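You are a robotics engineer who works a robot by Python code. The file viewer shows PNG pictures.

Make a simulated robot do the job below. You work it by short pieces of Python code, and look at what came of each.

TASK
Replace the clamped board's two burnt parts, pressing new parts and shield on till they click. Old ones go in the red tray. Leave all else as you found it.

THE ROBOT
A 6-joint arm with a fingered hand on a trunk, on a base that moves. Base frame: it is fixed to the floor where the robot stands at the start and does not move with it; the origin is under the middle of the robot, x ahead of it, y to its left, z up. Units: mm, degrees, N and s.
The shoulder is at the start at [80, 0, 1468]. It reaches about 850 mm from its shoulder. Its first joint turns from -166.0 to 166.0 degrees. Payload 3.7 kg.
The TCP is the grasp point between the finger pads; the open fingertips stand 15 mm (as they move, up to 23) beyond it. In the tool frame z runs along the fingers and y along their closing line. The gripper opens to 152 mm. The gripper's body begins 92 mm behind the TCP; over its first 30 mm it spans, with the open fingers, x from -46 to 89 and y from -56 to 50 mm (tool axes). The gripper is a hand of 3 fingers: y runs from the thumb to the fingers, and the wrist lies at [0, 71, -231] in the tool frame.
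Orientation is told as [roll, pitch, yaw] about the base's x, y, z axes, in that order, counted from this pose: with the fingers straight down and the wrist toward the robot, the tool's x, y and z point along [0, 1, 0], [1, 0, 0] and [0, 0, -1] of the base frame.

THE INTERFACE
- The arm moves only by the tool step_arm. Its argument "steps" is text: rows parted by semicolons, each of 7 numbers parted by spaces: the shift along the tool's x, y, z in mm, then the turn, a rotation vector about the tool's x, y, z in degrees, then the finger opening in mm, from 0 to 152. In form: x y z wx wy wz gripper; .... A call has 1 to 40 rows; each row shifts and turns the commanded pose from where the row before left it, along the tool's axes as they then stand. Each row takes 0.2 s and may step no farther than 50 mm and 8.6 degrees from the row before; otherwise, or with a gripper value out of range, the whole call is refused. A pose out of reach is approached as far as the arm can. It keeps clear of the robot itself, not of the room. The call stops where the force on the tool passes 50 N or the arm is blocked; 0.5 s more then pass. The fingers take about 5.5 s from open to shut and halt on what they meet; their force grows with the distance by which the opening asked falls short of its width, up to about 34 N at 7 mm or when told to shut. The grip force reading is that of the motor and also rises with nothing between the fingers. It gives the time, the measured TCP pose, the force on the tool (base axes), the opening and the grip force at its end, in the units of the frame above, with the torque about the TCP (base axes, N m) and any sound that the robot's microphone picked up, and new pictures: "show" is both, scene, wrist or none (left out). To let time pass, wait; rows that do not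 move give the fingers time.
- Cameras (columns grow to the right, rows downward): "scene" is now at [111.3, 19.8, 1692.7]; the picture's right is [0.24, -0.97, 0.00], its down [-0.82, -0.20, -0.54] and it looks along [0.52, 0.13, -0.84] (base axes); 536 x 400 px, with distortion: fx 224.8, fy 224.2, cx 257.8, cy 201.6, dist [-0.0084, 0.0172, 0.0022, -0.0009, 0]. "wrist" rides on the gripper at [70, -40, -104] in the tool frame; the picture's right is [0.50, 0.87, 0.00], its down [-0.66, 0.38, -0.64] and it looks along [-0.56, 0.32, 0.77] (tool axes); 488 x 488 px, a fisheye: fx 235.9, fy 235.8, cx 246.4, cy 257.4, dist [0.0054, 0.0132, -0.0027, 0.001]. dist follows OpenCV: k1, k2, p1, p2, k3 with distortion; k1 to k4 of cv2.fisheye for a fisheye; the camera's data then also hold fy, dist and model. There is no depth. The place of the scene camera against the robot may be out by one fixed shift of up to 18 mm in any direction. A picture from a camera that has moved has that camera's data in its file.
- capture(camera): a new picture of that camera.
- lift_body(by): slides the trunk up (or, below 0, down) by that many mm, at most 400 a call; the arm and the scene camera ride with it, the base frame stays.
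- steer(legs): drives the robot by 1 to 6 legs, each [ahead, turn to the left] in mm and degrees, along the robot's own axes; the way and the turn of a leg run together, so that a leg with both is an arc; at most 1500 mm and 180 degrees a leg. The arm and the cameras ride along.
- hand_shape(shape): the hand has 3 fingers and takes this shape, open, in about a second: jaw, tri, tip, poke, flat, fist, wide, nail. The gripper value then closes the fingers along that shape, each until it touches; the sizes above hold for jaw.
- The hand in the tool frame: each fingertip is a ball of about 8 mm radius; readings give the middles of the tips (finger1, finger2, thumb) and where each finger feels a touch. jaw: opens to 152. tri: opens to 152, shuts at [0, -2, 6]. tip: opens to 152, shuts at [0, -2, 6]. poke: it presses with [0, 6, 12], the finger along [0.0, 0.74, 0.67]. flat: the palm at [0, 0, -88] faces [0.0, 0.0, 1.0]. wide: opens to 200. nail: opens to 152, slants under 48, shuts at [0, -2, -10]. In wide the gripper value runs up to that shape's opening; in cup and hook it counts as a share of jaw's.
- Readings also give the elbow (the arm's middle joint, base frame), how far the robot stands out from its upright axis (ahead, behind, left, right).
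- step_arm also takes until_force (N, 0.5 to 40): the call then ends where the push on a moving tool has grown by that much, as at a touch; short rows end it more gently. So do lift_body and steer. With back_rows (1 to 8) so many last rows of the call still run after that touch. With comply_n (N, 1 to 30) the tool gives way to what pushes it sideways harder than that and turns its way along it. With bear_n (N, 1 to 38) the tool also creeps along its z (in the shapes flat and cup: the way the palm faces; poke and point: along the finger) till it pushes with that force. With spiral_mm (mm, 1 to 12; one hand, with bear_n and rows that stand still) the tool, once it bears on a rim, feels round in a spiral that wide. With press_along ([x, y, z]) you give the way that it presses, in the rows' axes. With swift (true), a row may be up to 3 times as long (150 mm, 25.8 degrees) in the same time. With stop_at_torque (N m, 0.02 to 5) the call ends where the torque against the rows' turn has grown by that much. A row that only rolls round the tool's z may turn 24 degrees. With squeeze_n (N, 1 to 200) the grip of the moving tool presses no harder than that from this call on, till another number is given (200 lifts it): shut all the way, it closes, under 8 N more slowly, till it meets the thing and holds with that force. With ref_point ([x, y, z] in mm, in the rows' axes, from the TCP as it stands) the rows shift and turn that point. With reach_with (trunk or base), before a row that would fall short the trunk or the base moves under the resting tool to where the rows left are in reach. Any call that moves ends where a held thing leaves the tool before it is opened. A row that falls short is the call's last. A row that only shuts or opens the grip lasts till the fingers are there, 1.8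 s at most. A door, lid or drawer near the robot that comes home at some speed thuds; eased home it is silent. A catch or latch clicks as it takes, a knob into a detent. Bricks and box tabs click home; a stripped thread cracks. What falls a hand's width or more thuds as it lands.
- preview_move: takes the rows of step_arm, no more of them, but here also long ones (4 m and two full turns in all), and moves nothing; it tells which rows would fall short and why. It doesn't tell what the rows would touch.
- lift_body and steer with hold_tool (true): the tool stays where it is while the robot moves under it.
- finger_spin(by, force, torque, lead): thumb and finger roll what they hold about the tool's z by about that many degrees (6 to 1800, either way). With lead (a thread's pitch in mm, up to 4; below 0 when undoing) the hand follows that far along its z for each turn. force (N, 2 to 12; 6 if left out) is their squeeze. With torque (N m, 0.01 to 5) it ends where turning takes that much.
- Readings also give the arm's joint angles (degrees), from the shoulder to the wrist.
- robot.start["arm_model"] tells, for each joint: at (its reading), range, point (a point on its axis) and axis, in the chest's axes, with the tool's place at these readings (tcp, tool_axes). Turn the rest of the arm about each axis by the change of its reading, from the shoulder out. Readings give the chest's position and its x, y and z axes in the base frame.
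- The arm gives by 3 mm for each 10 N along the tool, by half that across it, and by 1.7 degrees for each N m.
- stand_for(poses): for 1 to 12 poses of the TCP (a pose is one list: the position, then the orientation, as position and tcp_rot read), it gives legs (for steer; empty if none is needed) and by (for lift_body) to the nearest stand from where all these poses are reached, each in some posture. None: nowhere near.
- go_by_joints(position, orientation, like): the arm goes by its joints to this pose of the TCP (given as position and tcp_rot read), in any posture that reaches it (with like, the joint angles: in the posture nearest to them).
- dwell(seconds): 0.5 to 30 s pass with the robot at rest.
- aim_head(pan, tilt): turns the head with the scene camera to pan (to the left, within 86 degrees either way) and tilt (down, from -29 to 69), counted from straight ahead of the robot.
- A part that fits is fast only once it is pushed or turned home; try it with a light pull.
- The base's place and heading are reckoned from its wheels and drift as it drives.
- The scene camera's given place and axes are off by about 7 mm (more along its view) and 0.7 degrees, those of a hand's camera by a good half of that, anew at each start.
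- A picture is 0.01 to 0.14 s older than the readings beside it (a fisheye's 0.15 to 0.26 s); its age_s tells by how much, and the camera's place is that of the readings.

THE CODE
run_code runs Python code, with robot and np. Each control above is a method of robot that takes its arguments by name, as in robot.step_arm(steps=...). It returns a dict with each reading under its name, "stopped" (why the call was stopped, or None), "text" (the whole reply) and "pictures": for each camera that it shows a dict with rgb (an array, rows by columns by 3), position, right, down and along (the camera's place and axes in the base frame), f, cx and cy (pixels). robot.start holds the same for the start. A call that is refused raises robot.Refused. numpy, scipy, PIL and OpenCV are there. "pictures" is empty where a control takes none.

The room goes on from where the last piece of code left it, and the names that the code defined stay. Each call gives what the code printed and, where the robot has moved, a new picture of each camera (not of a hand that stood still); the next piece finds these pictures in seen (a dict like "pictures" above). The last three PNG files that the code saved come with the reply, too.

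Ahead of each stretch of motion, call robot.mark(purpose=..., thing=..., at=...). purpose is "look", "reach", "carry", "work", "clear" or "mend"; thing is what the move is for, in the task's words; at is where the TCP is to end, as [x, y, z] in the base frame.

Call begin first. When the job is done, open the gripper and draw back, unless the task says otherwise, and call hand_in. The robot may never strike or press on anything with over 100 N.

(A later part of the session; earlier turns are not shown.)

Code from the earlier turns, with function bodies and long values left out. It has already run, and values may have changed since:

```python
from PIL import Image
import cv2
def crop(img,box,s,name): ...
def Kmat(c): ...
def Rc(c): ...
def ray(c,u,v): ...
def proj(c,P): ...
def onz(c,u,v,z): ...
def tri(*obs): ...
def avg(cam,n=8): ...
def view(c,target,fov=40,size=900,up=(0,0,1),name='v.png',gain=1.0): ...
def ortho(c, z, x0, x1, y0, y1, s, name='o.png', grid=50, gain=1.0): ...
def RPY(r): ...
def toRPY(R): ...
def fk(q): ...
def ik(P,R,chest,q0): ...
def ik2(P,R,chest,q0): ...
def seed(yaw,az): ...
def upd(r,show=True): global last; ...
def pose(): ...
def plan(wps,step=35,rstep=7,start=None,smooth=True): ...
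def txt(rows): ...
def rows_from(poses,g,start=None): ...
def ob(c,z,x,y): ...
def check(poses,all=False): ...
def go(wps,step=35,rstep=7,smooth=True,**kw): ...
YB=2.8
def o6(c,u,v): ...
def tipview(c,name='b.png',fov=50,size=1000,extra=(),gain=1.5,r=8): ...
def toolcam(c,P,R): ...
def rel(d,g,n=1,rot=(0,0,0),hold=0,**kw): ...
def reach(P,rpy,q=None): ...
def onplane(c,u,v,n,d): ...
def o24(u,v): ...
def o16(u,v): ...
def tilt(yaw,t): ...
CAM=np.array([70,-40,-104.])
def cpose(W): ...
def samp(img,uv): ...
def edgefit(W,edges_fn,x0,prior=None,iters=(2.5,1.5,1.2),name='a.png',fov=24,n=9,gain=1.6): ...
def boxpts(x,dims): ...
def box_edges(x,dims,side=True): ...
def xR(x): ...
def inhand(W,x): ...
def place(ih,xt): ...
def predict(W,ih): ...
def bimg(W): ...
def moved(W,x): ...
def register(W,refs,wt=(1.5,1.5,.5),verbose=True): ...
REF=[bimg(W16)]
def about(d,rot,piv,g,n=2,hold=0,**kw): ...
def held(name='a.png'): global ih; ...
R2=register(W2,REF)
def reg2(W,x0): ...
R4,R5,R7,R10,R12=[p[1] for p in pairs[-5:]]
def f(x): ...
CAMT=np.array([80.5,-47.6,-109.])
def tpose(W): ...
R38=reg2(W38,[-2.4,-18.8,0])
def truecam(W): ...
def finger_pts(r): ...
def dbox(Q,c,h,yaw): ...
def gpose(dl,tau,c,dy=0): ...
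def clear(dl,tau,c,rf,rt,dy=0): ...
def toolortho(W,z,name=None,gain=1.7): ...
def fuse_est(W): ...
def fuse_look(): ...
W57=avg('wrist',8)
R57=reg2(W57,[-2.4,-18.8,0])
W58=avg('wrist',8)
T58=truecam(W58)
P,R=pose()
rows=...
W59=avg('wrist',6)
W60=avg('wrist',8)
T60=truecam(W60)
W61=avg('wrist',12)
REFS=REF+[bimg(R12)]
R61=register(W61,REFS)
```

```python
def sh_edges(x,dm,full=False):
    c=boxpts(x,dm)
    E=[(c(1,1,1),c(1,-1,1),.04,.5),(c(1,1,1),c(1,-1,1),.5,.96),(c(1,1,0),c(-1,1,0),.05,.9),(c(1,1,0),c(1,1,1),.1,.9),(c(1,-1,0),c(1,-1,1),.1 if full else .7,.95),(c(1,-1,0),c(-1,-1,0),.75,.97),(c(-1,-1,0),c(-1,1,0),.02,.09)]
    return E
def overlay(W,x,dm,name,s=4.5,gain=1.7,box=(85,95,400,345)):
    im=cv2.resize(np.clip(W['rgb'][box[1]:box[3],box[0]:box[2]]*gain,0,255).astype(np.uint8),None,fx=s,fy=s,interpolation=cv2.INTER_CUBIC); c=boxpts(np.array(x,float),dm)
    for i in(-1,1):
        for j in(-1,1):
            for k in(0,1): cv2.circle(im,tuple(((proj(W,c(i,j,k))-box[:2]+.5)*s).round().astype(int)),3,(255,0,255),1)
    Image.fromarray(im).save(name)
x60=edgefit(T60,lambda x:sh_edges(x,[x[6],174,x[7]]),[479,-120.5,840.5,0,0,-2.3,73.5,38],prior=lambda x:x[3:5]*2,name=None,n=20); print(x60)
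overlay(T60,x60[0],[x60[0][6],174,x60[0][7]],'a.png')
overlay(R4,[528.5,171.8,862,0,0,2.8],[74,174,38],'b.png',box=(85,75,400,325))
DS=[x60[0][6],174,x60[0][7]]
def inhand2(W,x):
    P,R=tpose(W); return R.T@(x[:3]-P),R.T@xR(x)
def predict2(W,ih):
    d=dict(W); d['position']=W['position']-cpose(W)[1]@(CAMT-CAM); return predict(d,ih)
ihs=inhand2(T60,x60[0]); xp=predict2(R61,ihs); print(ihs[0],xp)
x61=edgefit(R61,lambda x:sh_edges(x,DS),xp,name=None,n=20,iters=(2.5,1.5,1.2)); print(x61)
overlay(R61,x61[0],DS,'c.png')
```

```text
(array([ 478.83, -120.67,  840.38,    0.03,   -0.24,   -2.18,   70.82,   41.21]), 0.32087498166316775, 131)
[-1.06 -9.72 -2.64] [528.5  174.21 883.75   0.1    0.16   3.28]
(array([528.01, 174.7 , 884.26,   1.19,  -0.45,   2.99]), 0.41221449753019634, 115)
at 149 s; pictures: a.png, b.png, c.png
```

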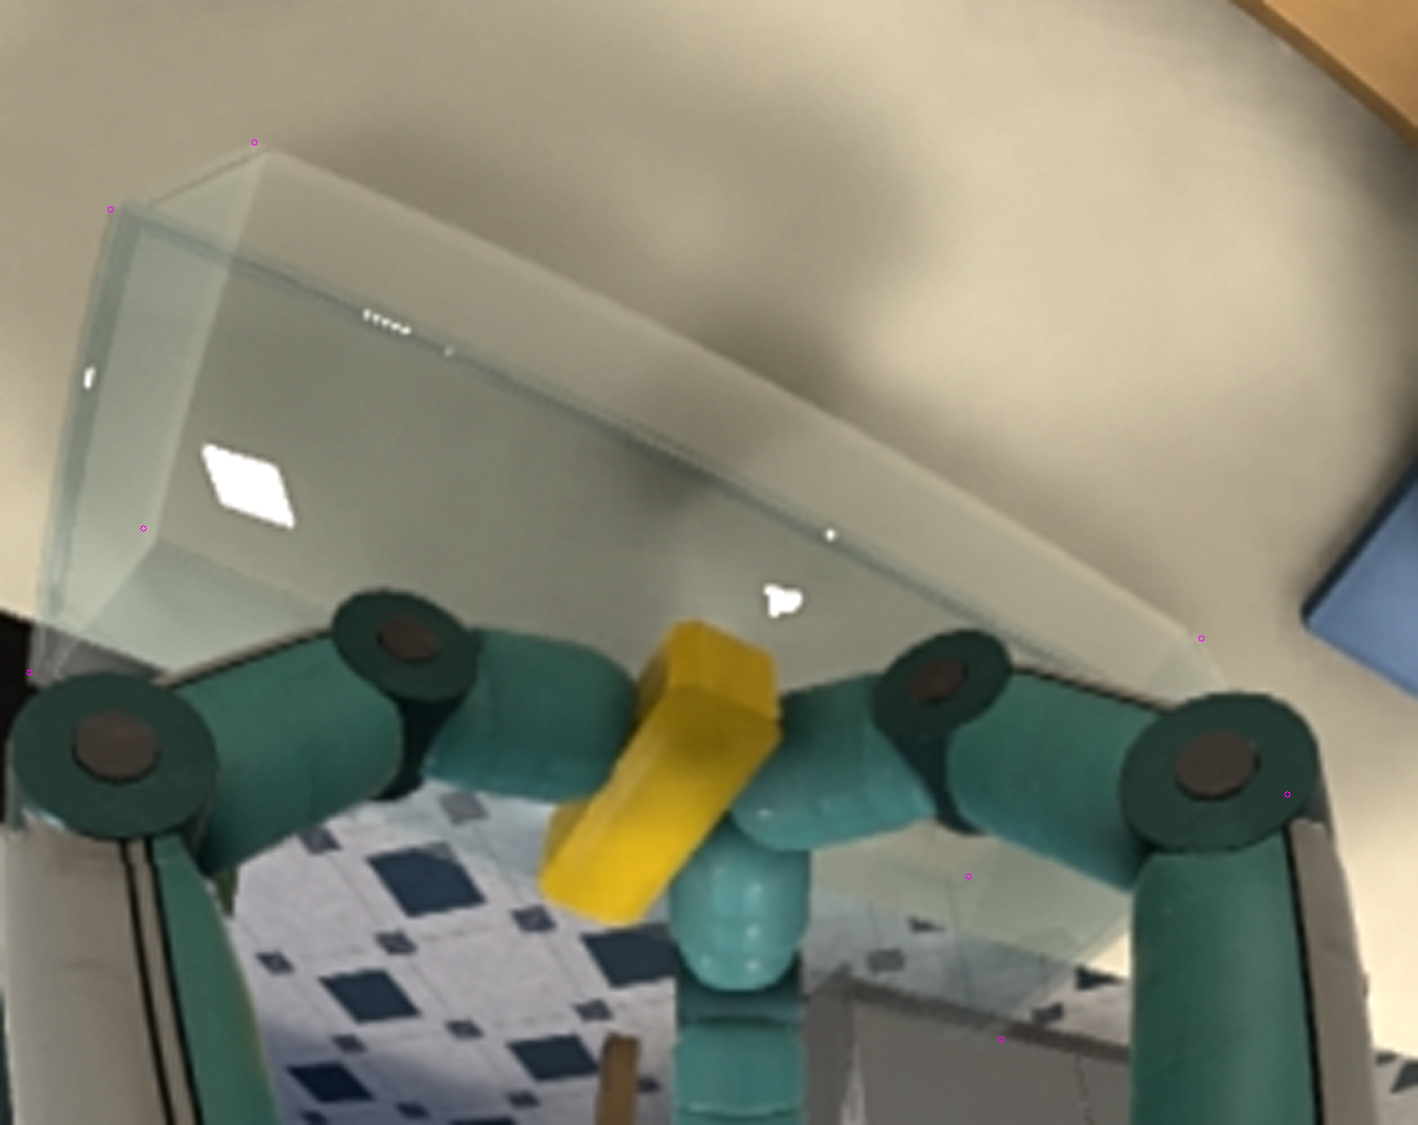

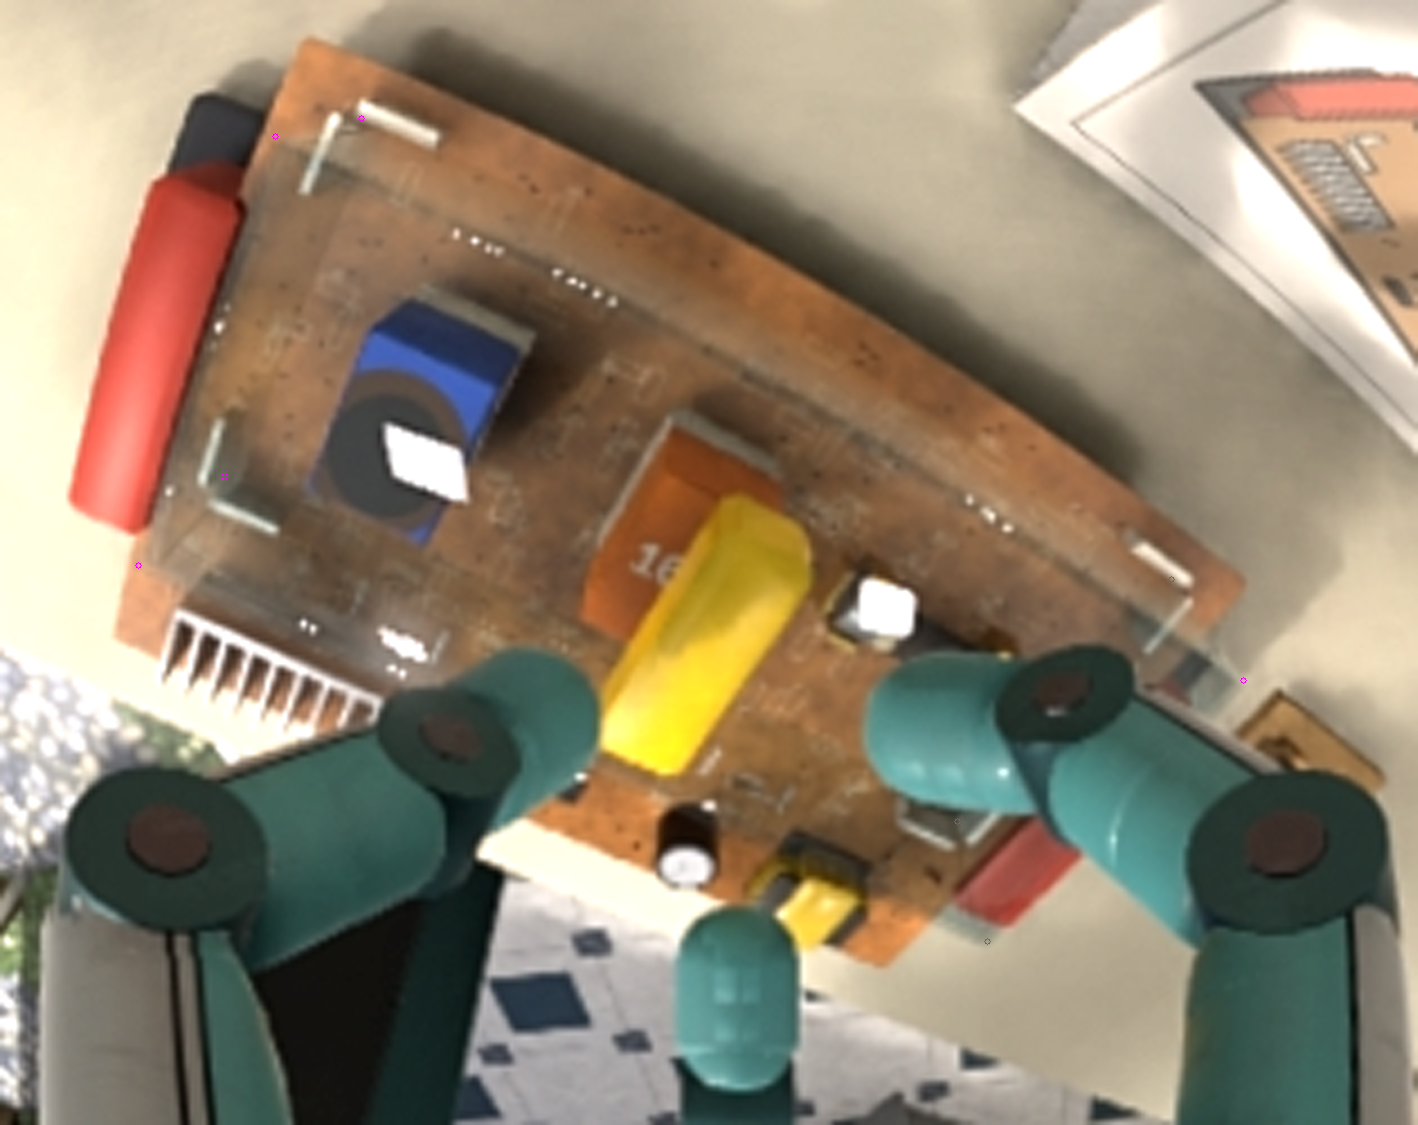

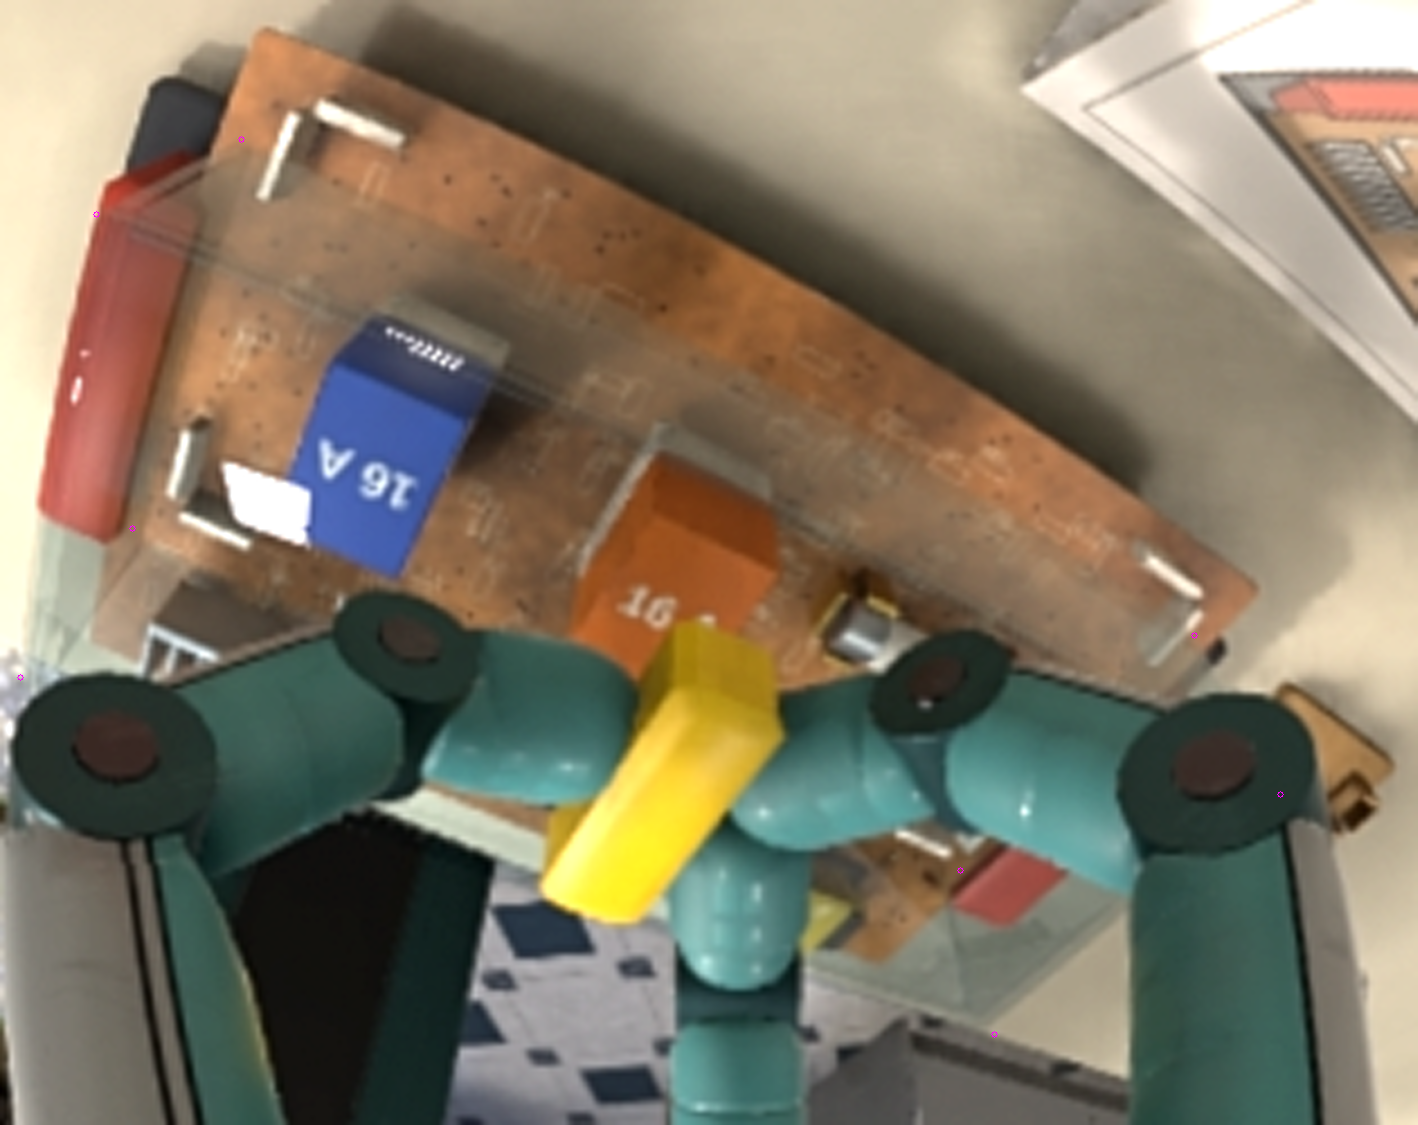

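```python
for W in (R4,R5,R7,R2):
    print(edgefit(W,lambda x:sh_edges(x,DS),[528.5,171.8,862,0,0,2.8],name=None,n=20,iters=(2,1.5,1.2)),edgefit(W,lambda x:sh_edges(x,DS),[528.5,171.8,862,0,0,2.8],prior=lambda x:x[3:5]*5,name=None,n=20,iters=(2,1.5,1.2))[0])
Image.fromarray(np.vstack([ortho(R7,862,480,580,75,270,7,None,grid=10,gain=1.7),ortho(R61,884,480,580,75,270,7,None,grid=10,gain=1.7)])).save('a.png')
```

```text
(array([527.69, 169.08, 867.05,   2.92,  -3.83,   2.01]), 0.5568114311477736, 97) [528.84 171.8  863.78  -0.02  -0.04   3.02]
(array([526.7 , 175.74, 857.9 ,  -4.79,  -3.02,   4.04]), 0.5027574408598747, 104) [528.29 171.8  860.41  -0.02  -0.14   2.82]
(array([527.92, 168.98, 865.63,   1.89,  -3.85,   2.01]), 0.5035311945728047, 98) [529.46 171.17 863.03  -0.03  -0.07   2.56]
(array([529.86, 176.49, 859.55,  -4.11,   2.52,   4.49]), 0.4338215711657231, 103) [529.01 174.34 862.95  -0.    -0.     4.03]
at 149 s; pictures: a.png
```

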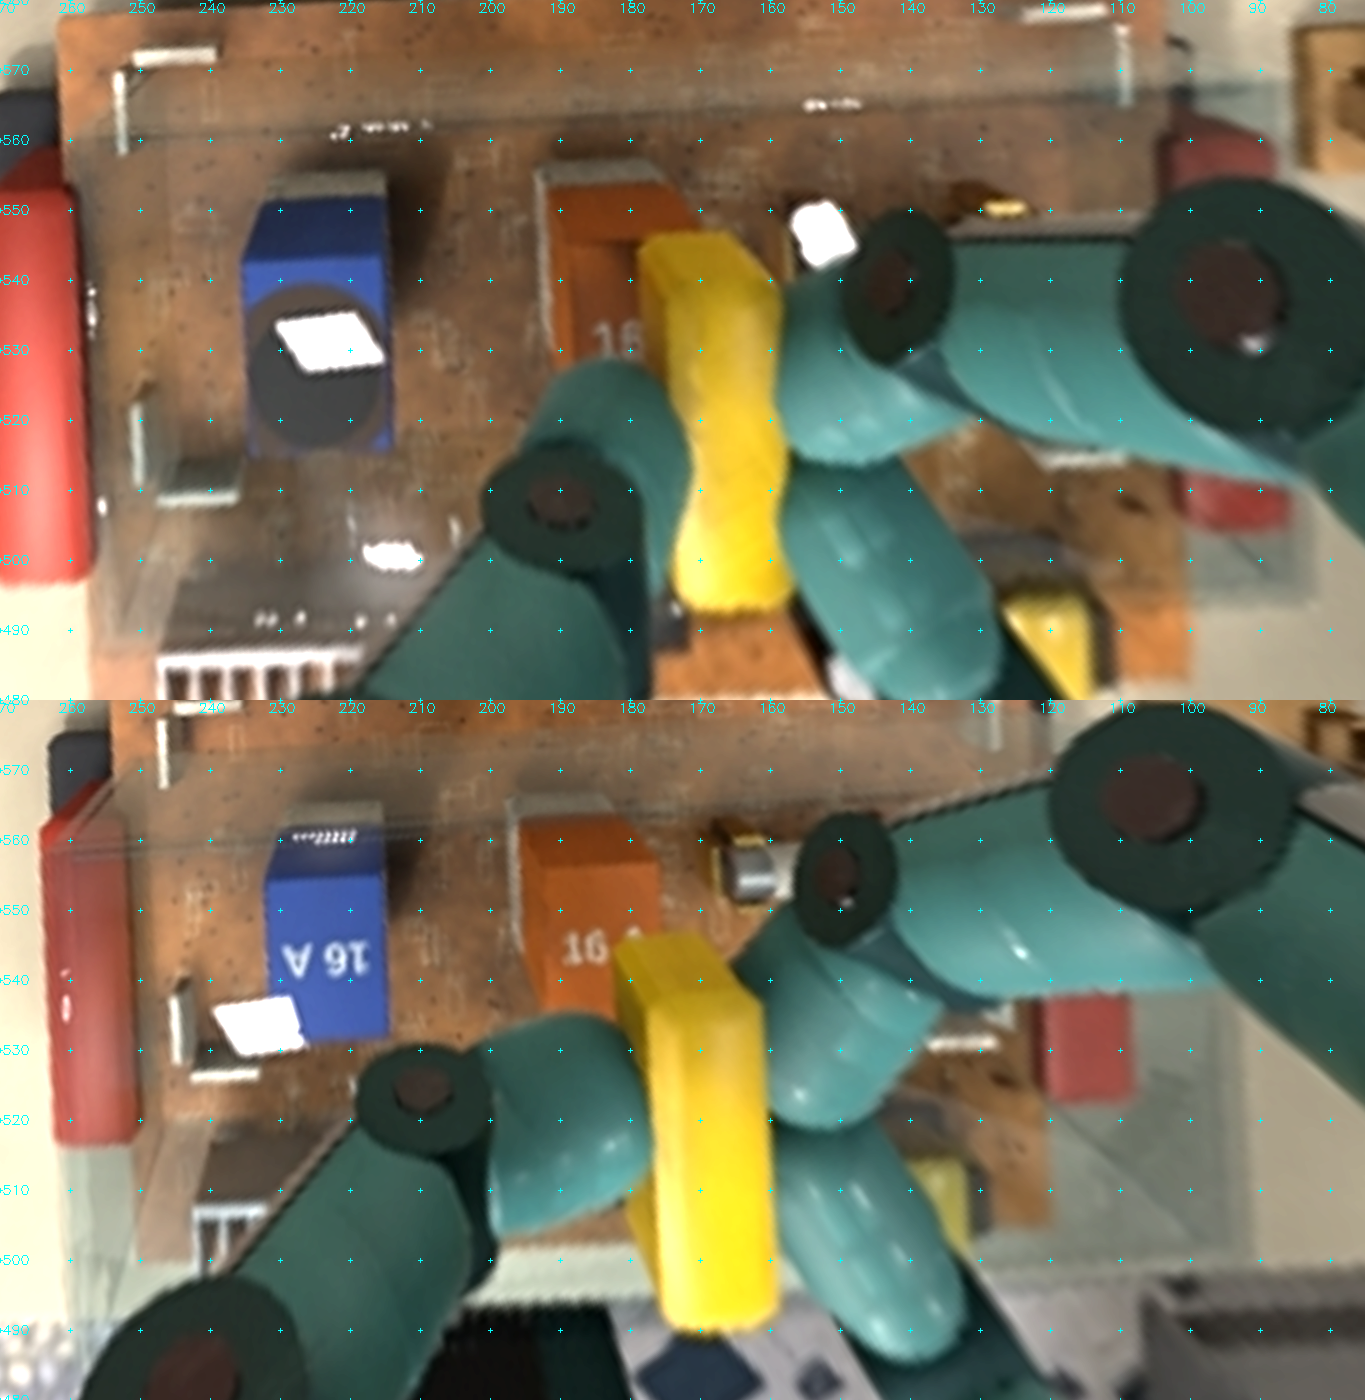

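```python
about([0.4,-3.1,-11.5],[-1.0,0.3,-0.15],[-1.5,9.7,2.6],0,n=4)
ihs=inhand2(R61,x61[0])
def sh_look(z=None):
    W=register(avg('wrist',12),REFS); xp=predict2(W,ihs); print('tcp',tpose(W)[0],'pred',xp,'bottom',boxpts(xp,DS)(0,0,.92))
    print('fit',edgefit(W,lambda x:sh_edges(x,DS),xp,prior=lambda x:(x[3:5]-xp[3:5])*2,name=None,n=20,iters=(2,1.5,1.2)))
    Image.fromarray(np.vstack([ortho(R7,862,480,580,75,270,7,None,grid=10,gain=1.7),ortho(W,z or xp[2]-.3,480,580,75,270,7,None,grid=10,gain=1.7)])).save('a.png'); return W,xp
R62,xp=sh_look()
```

```text
{'stopped': None, 'time_s': 150.0, 'position': [538.9, 168.8, 872.2], 'tcp_rot': [-0.2, -1.1, -87.3], 'ft_force': [0.7, 0.2, -0.9], 'ft_torque': [-0.01, 0.02, -0.02], 'gripper_width': 10.5, 'gripper_force': 14.0}
   shape: nail | fingertips: [[5.9, 4.2, -10.6], [-5.6, 4.3, -9.9], [-1.0, -23.2, -9.8]] | touch: [[2.1, -1.1, -6.7], -, [0.3, -18.5, -7.3]] | joint angles: [12.7, 15.2, 0.0, 82.5, 39.1, -104.6, 84.3] | joints allow a turn about the tool's z of: [80.0, -20.0] | chest position: [83.1, 172.2, 1423.5]
reg [ 0.5   1.27  2.17  0.21  0.   -0.  ] 78 med 0.05
tcp [530.64 161.7  868.8 ] pred [528.64 171.9  871.77   0.19  -0.43   2.94] bottom [528.93 172.03 833.87]
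fit (array([529.67, 171.27, 873.06,   0.22,   0.16,   3.25]), 0.44687690252239776, 111)
at 150 s; pictures: scene, wrist, a.png
```

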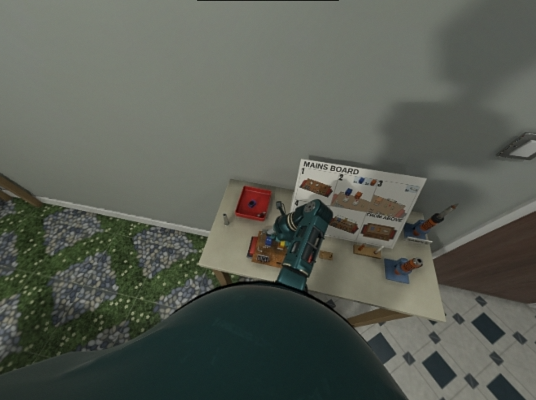

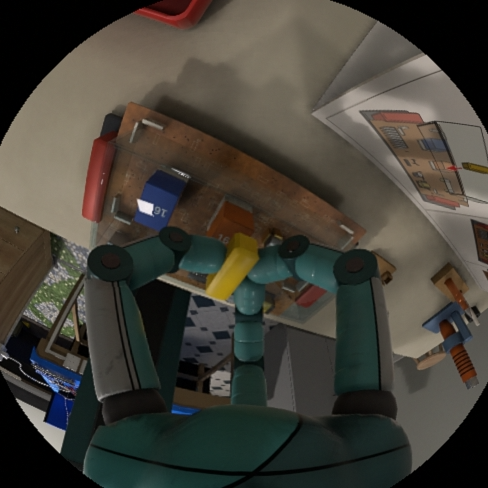

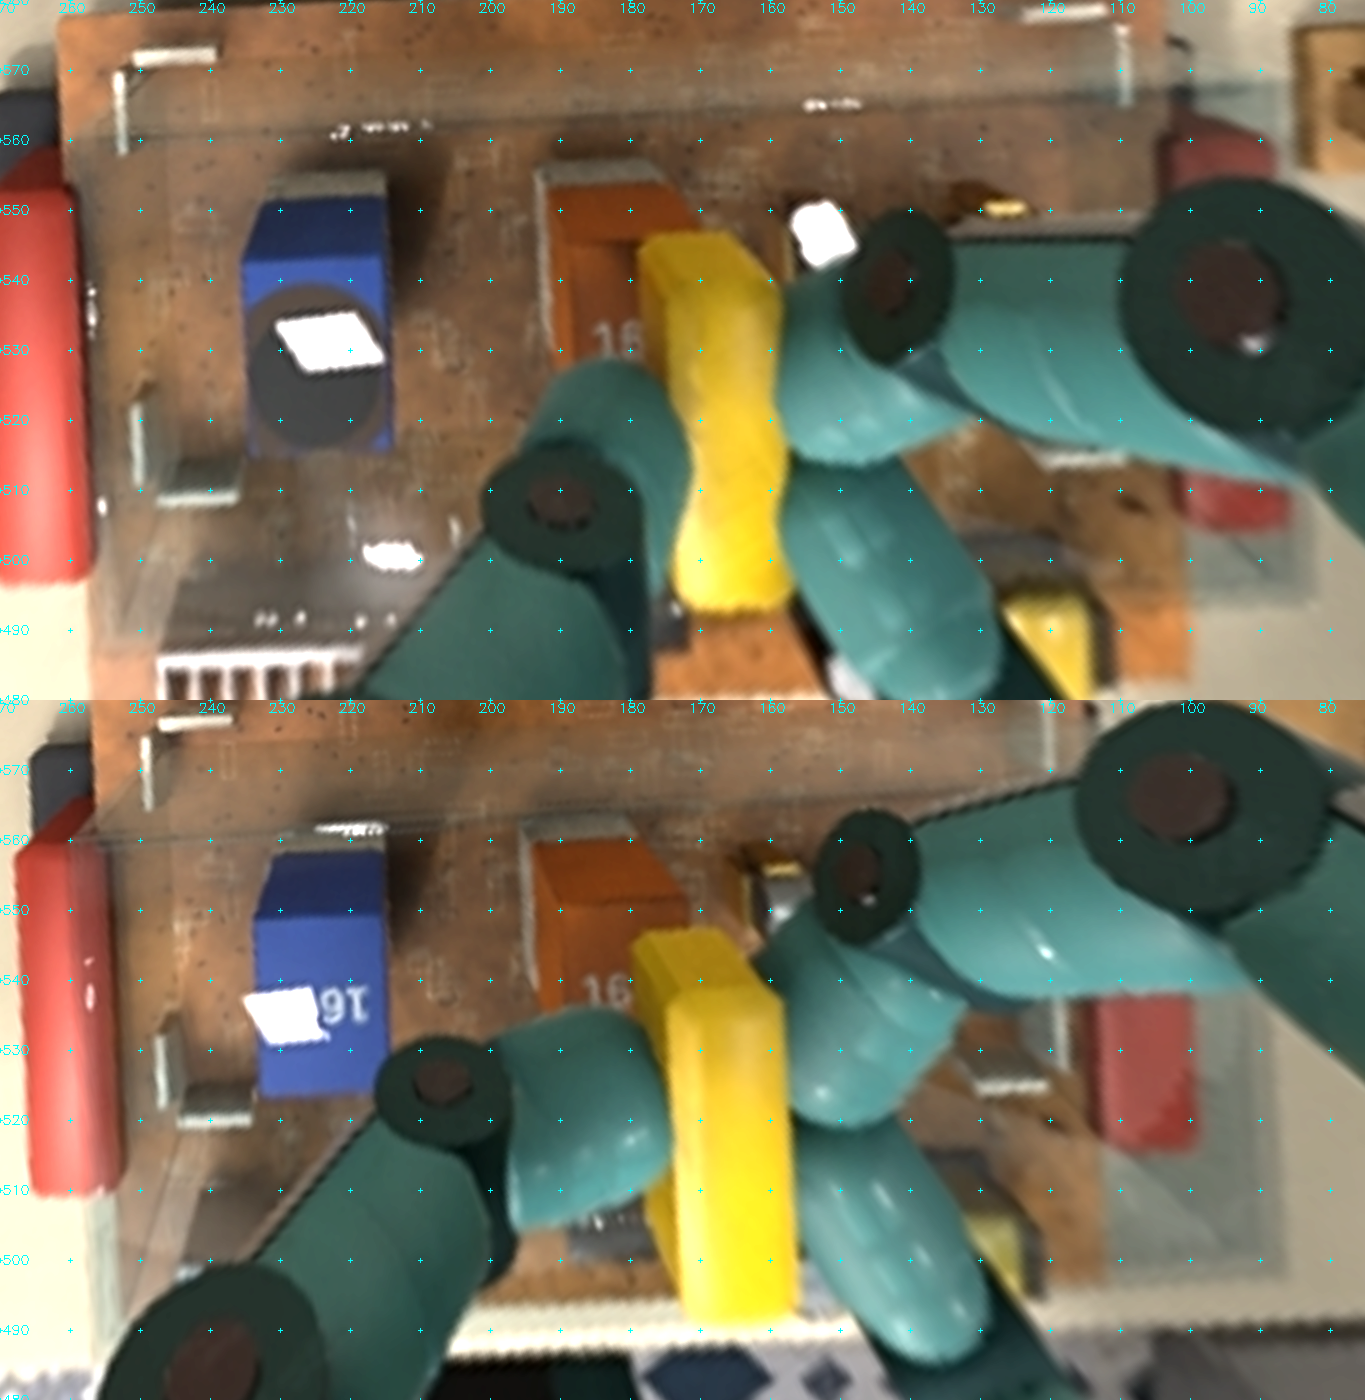

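```python
robot.mark(purpose='work',thing='shield',at=[539,168.6,862])
P,R=pose()
rows=[np.r_[R.T@np.array([-0.4,-0.4,-1.0]),R.T@np.array([-0.3,0.3,-0.3]),0]]+[np.r_[R.T@np.array([0,0,-1.3]),0,0,0,0]]*10
upd(robot.step_arm(steps=txt(rows),until_force=5))
R63,xp=sh_look(862)
```

```text
{'stopped': "stopped in row 8: the force on the tool changed by as much as was asked; the commanded pose now lies on the row's line, as far along as the tool got", 'time_s': 152.0, 'position': [541.7, 170.7, 866.4], 'tcp_rot': [-0.7, -1.3, -87.3], 'ft_force': [0.2, 0.3, 0.6], 'ft_torque': [-0.05, -0.03, -0.04], 'gripper_width': 10.6, 'gripper_force': 14.1}
   shape: nail | fingertips: [[5.9, 4.2, -10.6], [-5.6, 4.3, -9.9], [-1.0, -23.2, -9.8]] | touch: [[1.7, -0.6, -5.7], -, [-0.4, -18.7, -8.7]] | joint angles: [12.5, 15.6, 0.0, 80.8, 38.7, -103.8, 84.0] | joints allow a turn about the tool's z of: [80.0, -20.0] | chest position: [83.0, 172.2, 1423.5] | heard: snap | stopped in row 8: the force on the tool changed by as much as was asked; the commanded pose now lies on the row's line, as far along as the tool got
reg [-0.73 -0.29  0.02 -0.03 -0.01  0.06] 57 med 0.06
tcp [531.1  161.28 862.03] pred [529.12 171.5  864.95  -0.17   0.02   2.99] bottom [529.1  171.38 827.04]
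fit (array([527.05, 176.53, 860.34,  -5.37,  -2.46,   4.38]), 1.2092541196751485, 107)
at 152 s; pictures: scene, wrist, a.png
```

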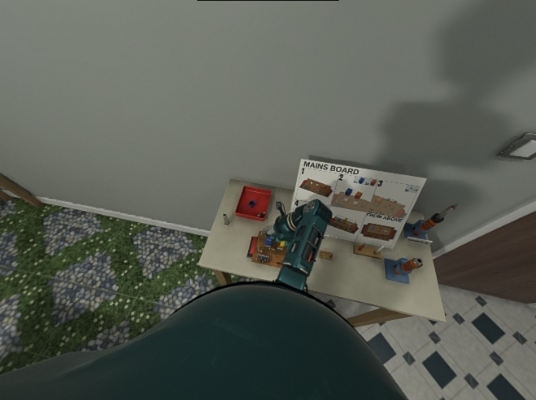

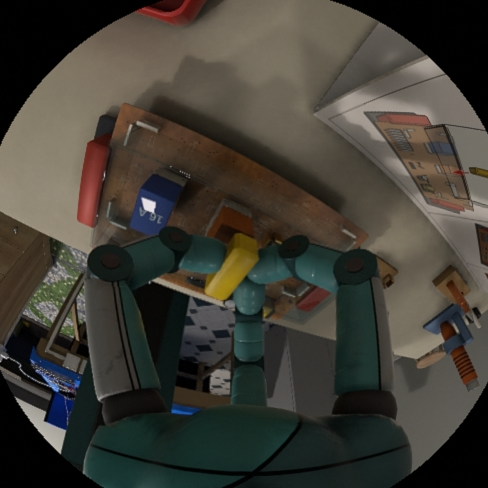

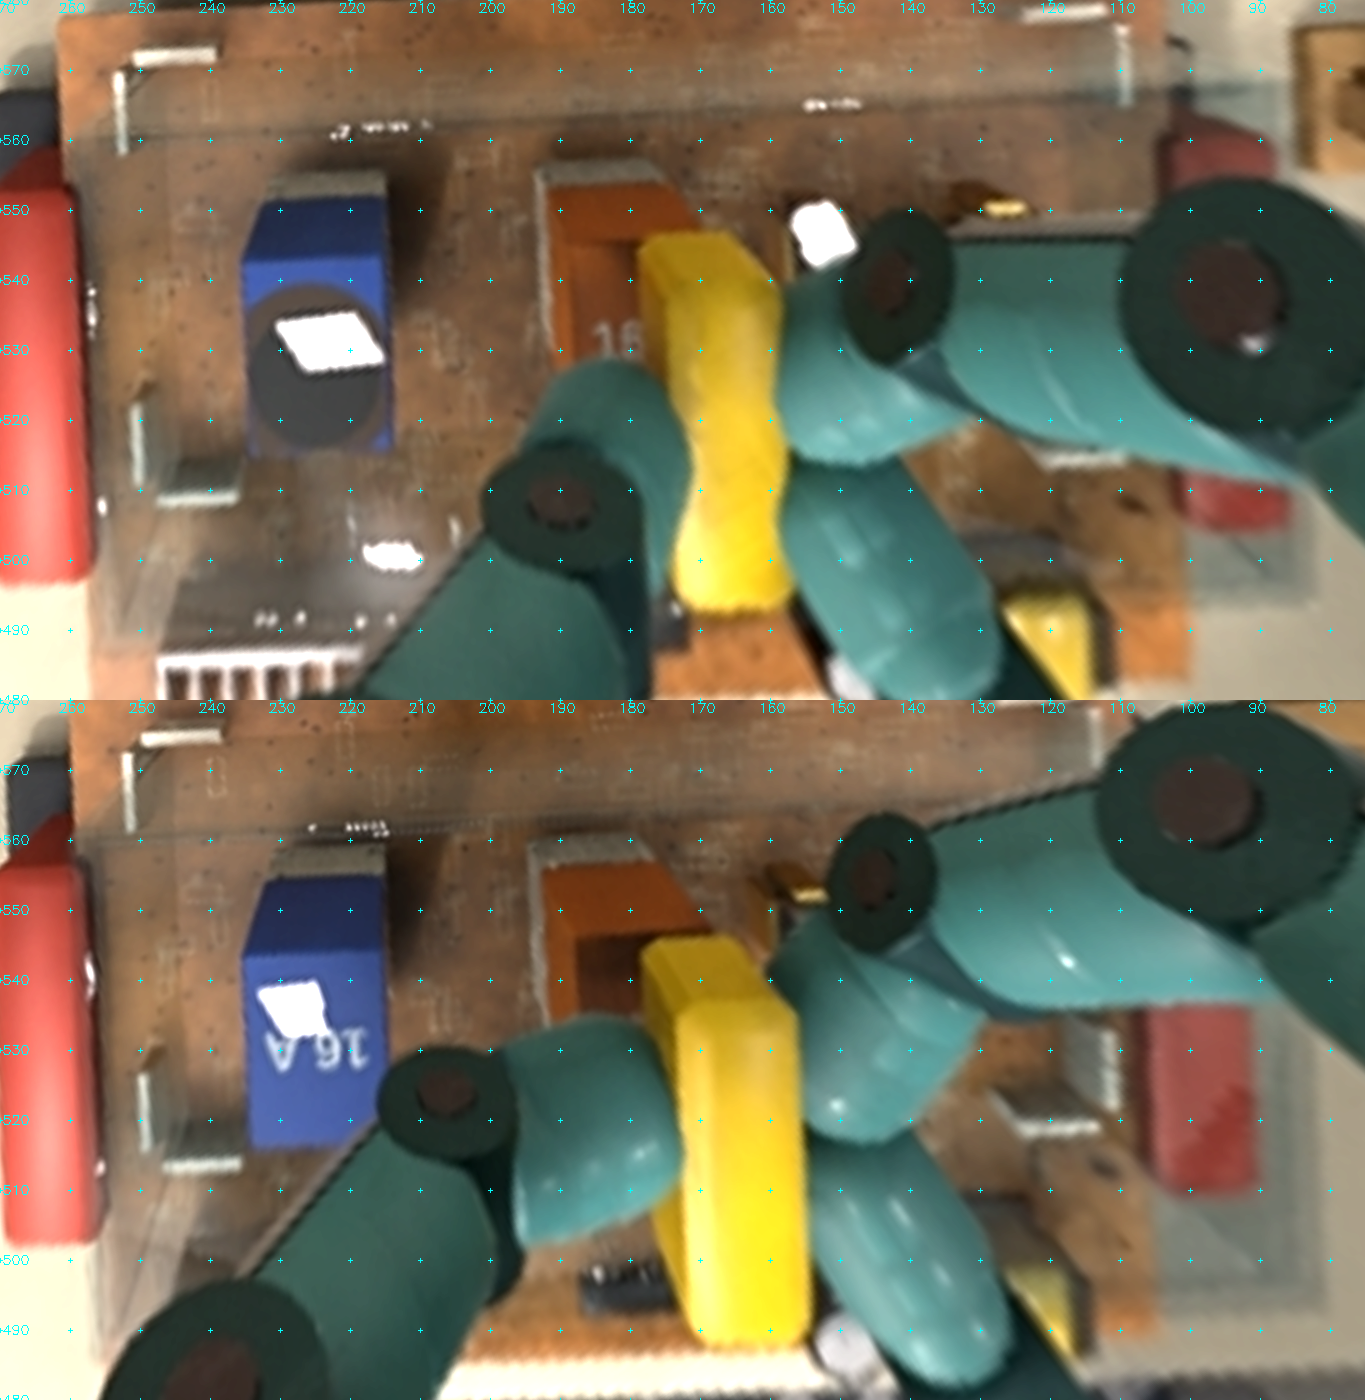

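```python
robot.mark(purpose='work',thing='shield',at=[540.5,170,867.5])
rel([0,0,1.6],0,n=1,hold=4)
R64,xp=sh_look(863.5)
```

```text
{'stopped': None, 'time_s': 153.1, 'position': [541.6, 170.7, 866.7], 'tcp_rot': [-0.8, -1.5, -87.6], 'ft_force': [3.3, 0.7, -4.6], 'ft_torque': [-0.09, -0.03, -0.04], 'gripper_width': 10.3, 'gripper_force': 13.9}
   mean force: [2.58, 0.83, -3.97] | shape: nail | fingertips: [[5.9, 4.2, -10.6], [-5.6, 4.3, -9.9], [-1.0, -23.2, -9.8]] | touch: [-, -, [-0.7, -16.9, -9.4]] | joint angles: [12.4, 15.4, 0.0, 81.3, 38.4, -103.8, 84.6] | joints allow a turn about the tool's z of: [80.0, -20.0] | chest position: [84.2, 172.7, 1424.5]
reg [-0.15  1.06  0.12 -0.   -0.01  0.03] 53 med 0.06
tcp [531.05 161.25 862.51] pred [529.13 171.49 865.37  -0.52   0.2    2.67] bottom [528.99 171.14 827.47]
fit (array([528.23, 172.44, 863.54,  -1.37,  -0.7 ,   2.24]), 0.5348067509468263, 111)
at 153 s; pictures: scene, wrist, a.png
```

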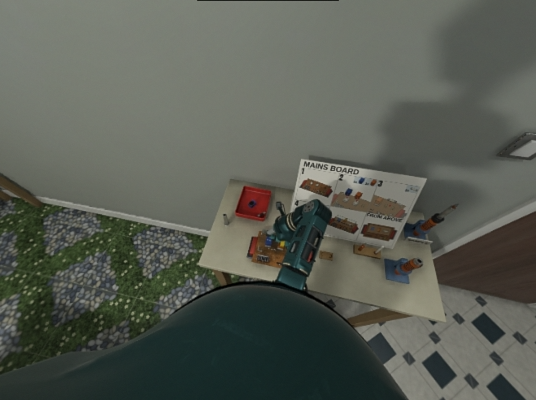

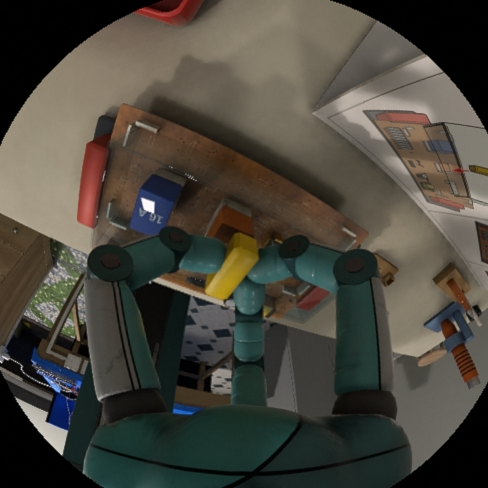

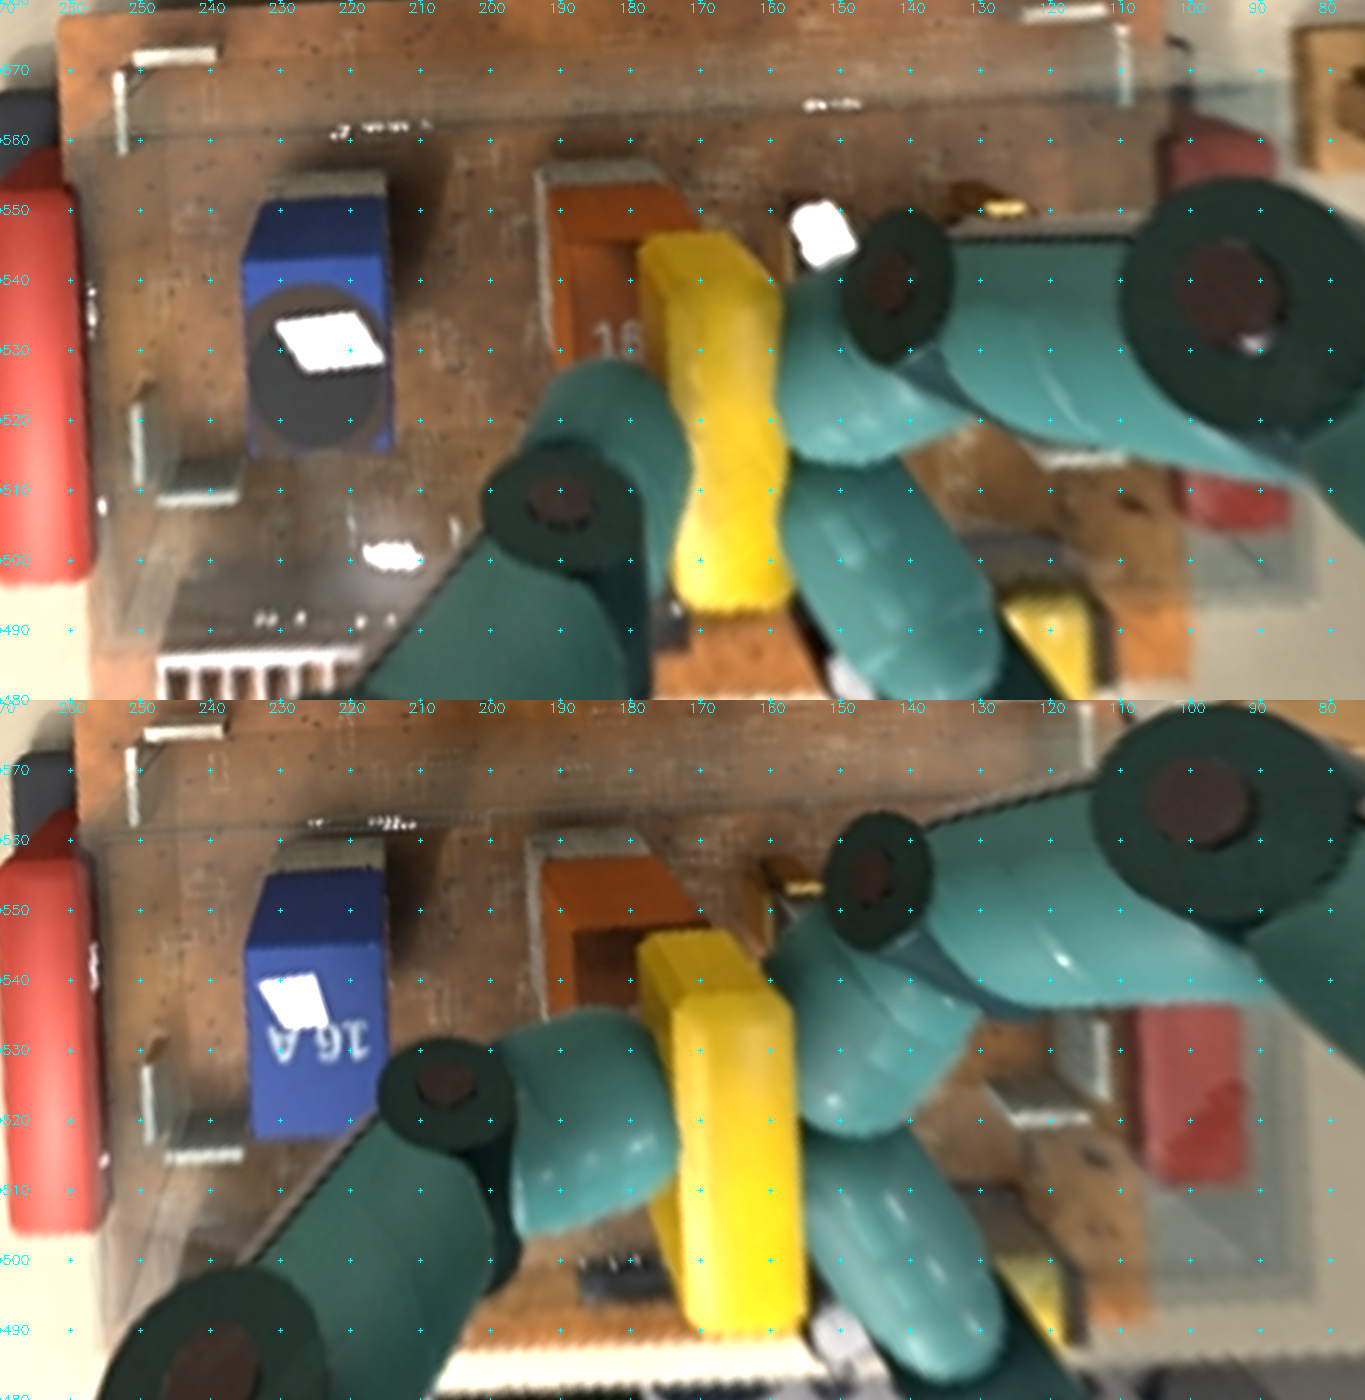

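```python
import inspect
robot.mark(purpose='clear',thing='shield',at=[540,170,908])
P,R=pose()
rows=[np.r_[R.T@np.array([0.3,0,-1.0]),0,0,0,0],
      np.r_[0,0,0,0,0,0,38],
      np.r_[R.T@np.array([0,0,6.]),0,0,0,38],
      np.r_[R.T@np.array([0,0,10.]),0,0,0,38],
      np.r_[R.T@np.array([0,0,12.]),0,0,0,38],
      np.r_[R.T@np.array([-2,0,12.]),0,0,0,38]]
print(robot.preview_move(steps=txt(rows))['text'])
r=upd(robot.step_arm(steps=txt(rows)))
for p,o in (([515,166,935],[0,-4,-98]),([490,150,950],[0,-5,-105]),([470,130,960],[0,-8,-100]),([480,130,960],[0,-10,-90]),([470,100,970],[0,-10,-80])):
    print(p,o,reach(p,o))
```

```text
every row is in reach
fingertips at the last pose, as now bent (base frame): [[544.0, 165.0, 918.0], [532.0, 165.0, 918.0], [537.0, 192.0, 917.0]]
{'stopped': None, 'time_s': 155.5, 'position': [538.0, 168.4, 906.6], 'tcp_rot': [-0.7, -1.5, -87.6], 'ft_force': [0.0, 0.5, 0.8], 'ft_torque': [0.03, -0.04, 0.02], 'gripper_width': 38.8, 'gripper_force': 0.0}
   shape: nail | fingertips: [[23.2, 12.4, -10.7], [-23.0, 14.5, -9.8], [-0.2, -27.7, -10.4]] | joint angles: [12.6, 15.4, 0.0, 89.8, 40.3, -110.5, 90.0] | joints allow a turn about the tool's z of: [80.0, 0.0] | chest position: [83.6, 173.2, 1423.7]
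     [515, 166, 935] [0, -4, -98] [  12.   11.  104.   39. -111.  103.] 0
[515, 166, 935] [0, -4, -98] None
     [490, 150, 950] [0, -5, -105] [  15.    7.  112.   38. -113.  109.] 0
[490, 150, 950] [0, -5, -105] None
     [470, 130, 960] [0, -8, -100] [  17.    4.  117.   36. -115.  104.] 15
[470, 130, 960] [0, -8, -100] None
     [480, 130, 960] [0, -10, -90] [  14.    4.  115.   33. -115.   95.] 28
[480, 130, 960] [0, -10, -90] None
     [470, 100, 970] [0, -10, -80] [  17.   -0.  119.   30. -115.   82.] 56
[470, 100, 970] [0, -10, -80] None
at 155 s; pictures: scene, wrist
```

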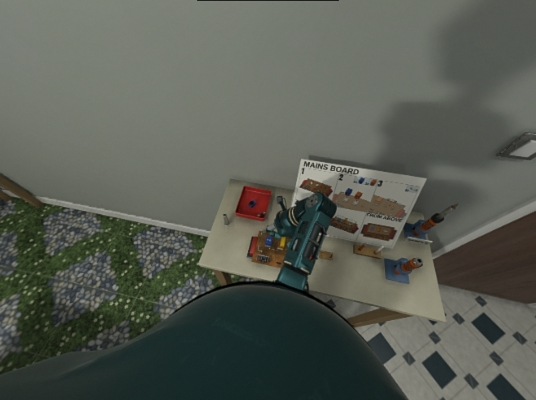

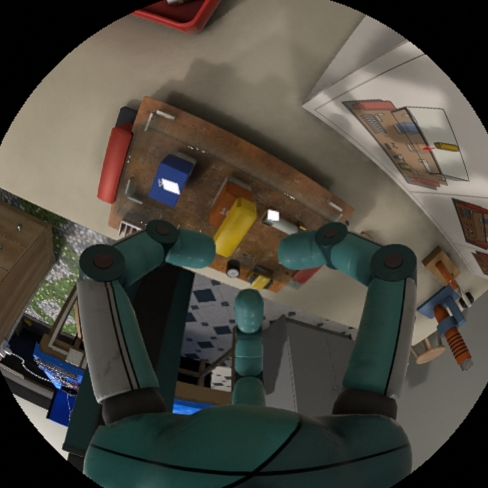

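```python
W9=avg('wrist',6)
crop(W9['rgb'],(90,70,370,310),4,'w9.png')
robot.mark(purpose='clear',thing='shield',at=[490,150,1000])
r=go([([490,150,950],[0,-5,-105],70)],step=20,rstep=6)
r=upd(robot.lift_body(by=50))
W10=avg('wrist',6); S10=avg('scene',6)
crop(W10['rgb'],(60,0,420,330),3,'w10.png')
crop(S10['rgb'],(190,150,460,330),4,'s10.png')
```

```text
{'stopped': None, 'time_s': 156.8, 'position': [489.6, 150.3, 950.6], 'tcp_rot': [-0.3, -4.8, -105.0], 'ft_force': [0.1, 0.0, -0.5], 'ft_torque': [-0.03, 0.02, -0.01], 'gripper_width': 70.1, 'gripper_force': 0.1}
   shape: nail | fingertips: [[37.2, 21.9, 5.2], [-37.4, 22.2, 5.1], [-0.3, -44.4, 5.4]] | joint angles: [15.4, 7.2, 0.0, 112.0, 38.7, -112.9, 109.0] | joints allow a turn about the tool's z of: [70.0, 0.0] | chest position: [83.7, 173.1, 1423.7]
{'stopped': None, 'time_s': 158.0, 'position': [488.6, 149.6, 999.8], 'tcp_rot': [-0.3, -4.9, -104.8], 'ft_force': [0.0, 0.0, -0.5], 'ft_torque': [0.01, -0.01, -0.01], 'gripper_width': 70.1, 'gripper_force': 0.0}
   shape: nail | fingertips: [[37.2, 21.9, 5.2], [-37.4, 22.2, 5.1], [-0.3, -44.4, 5.4]] | joint angles: [15.3, 7.0, 0.0, 111.7, 38.5, -112.6, 108.9] | chest position: [83.5, 174.1, 1474.4]
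at 158 s; pictures: scene, wrist, w9.png, w10.png, s10.png
```

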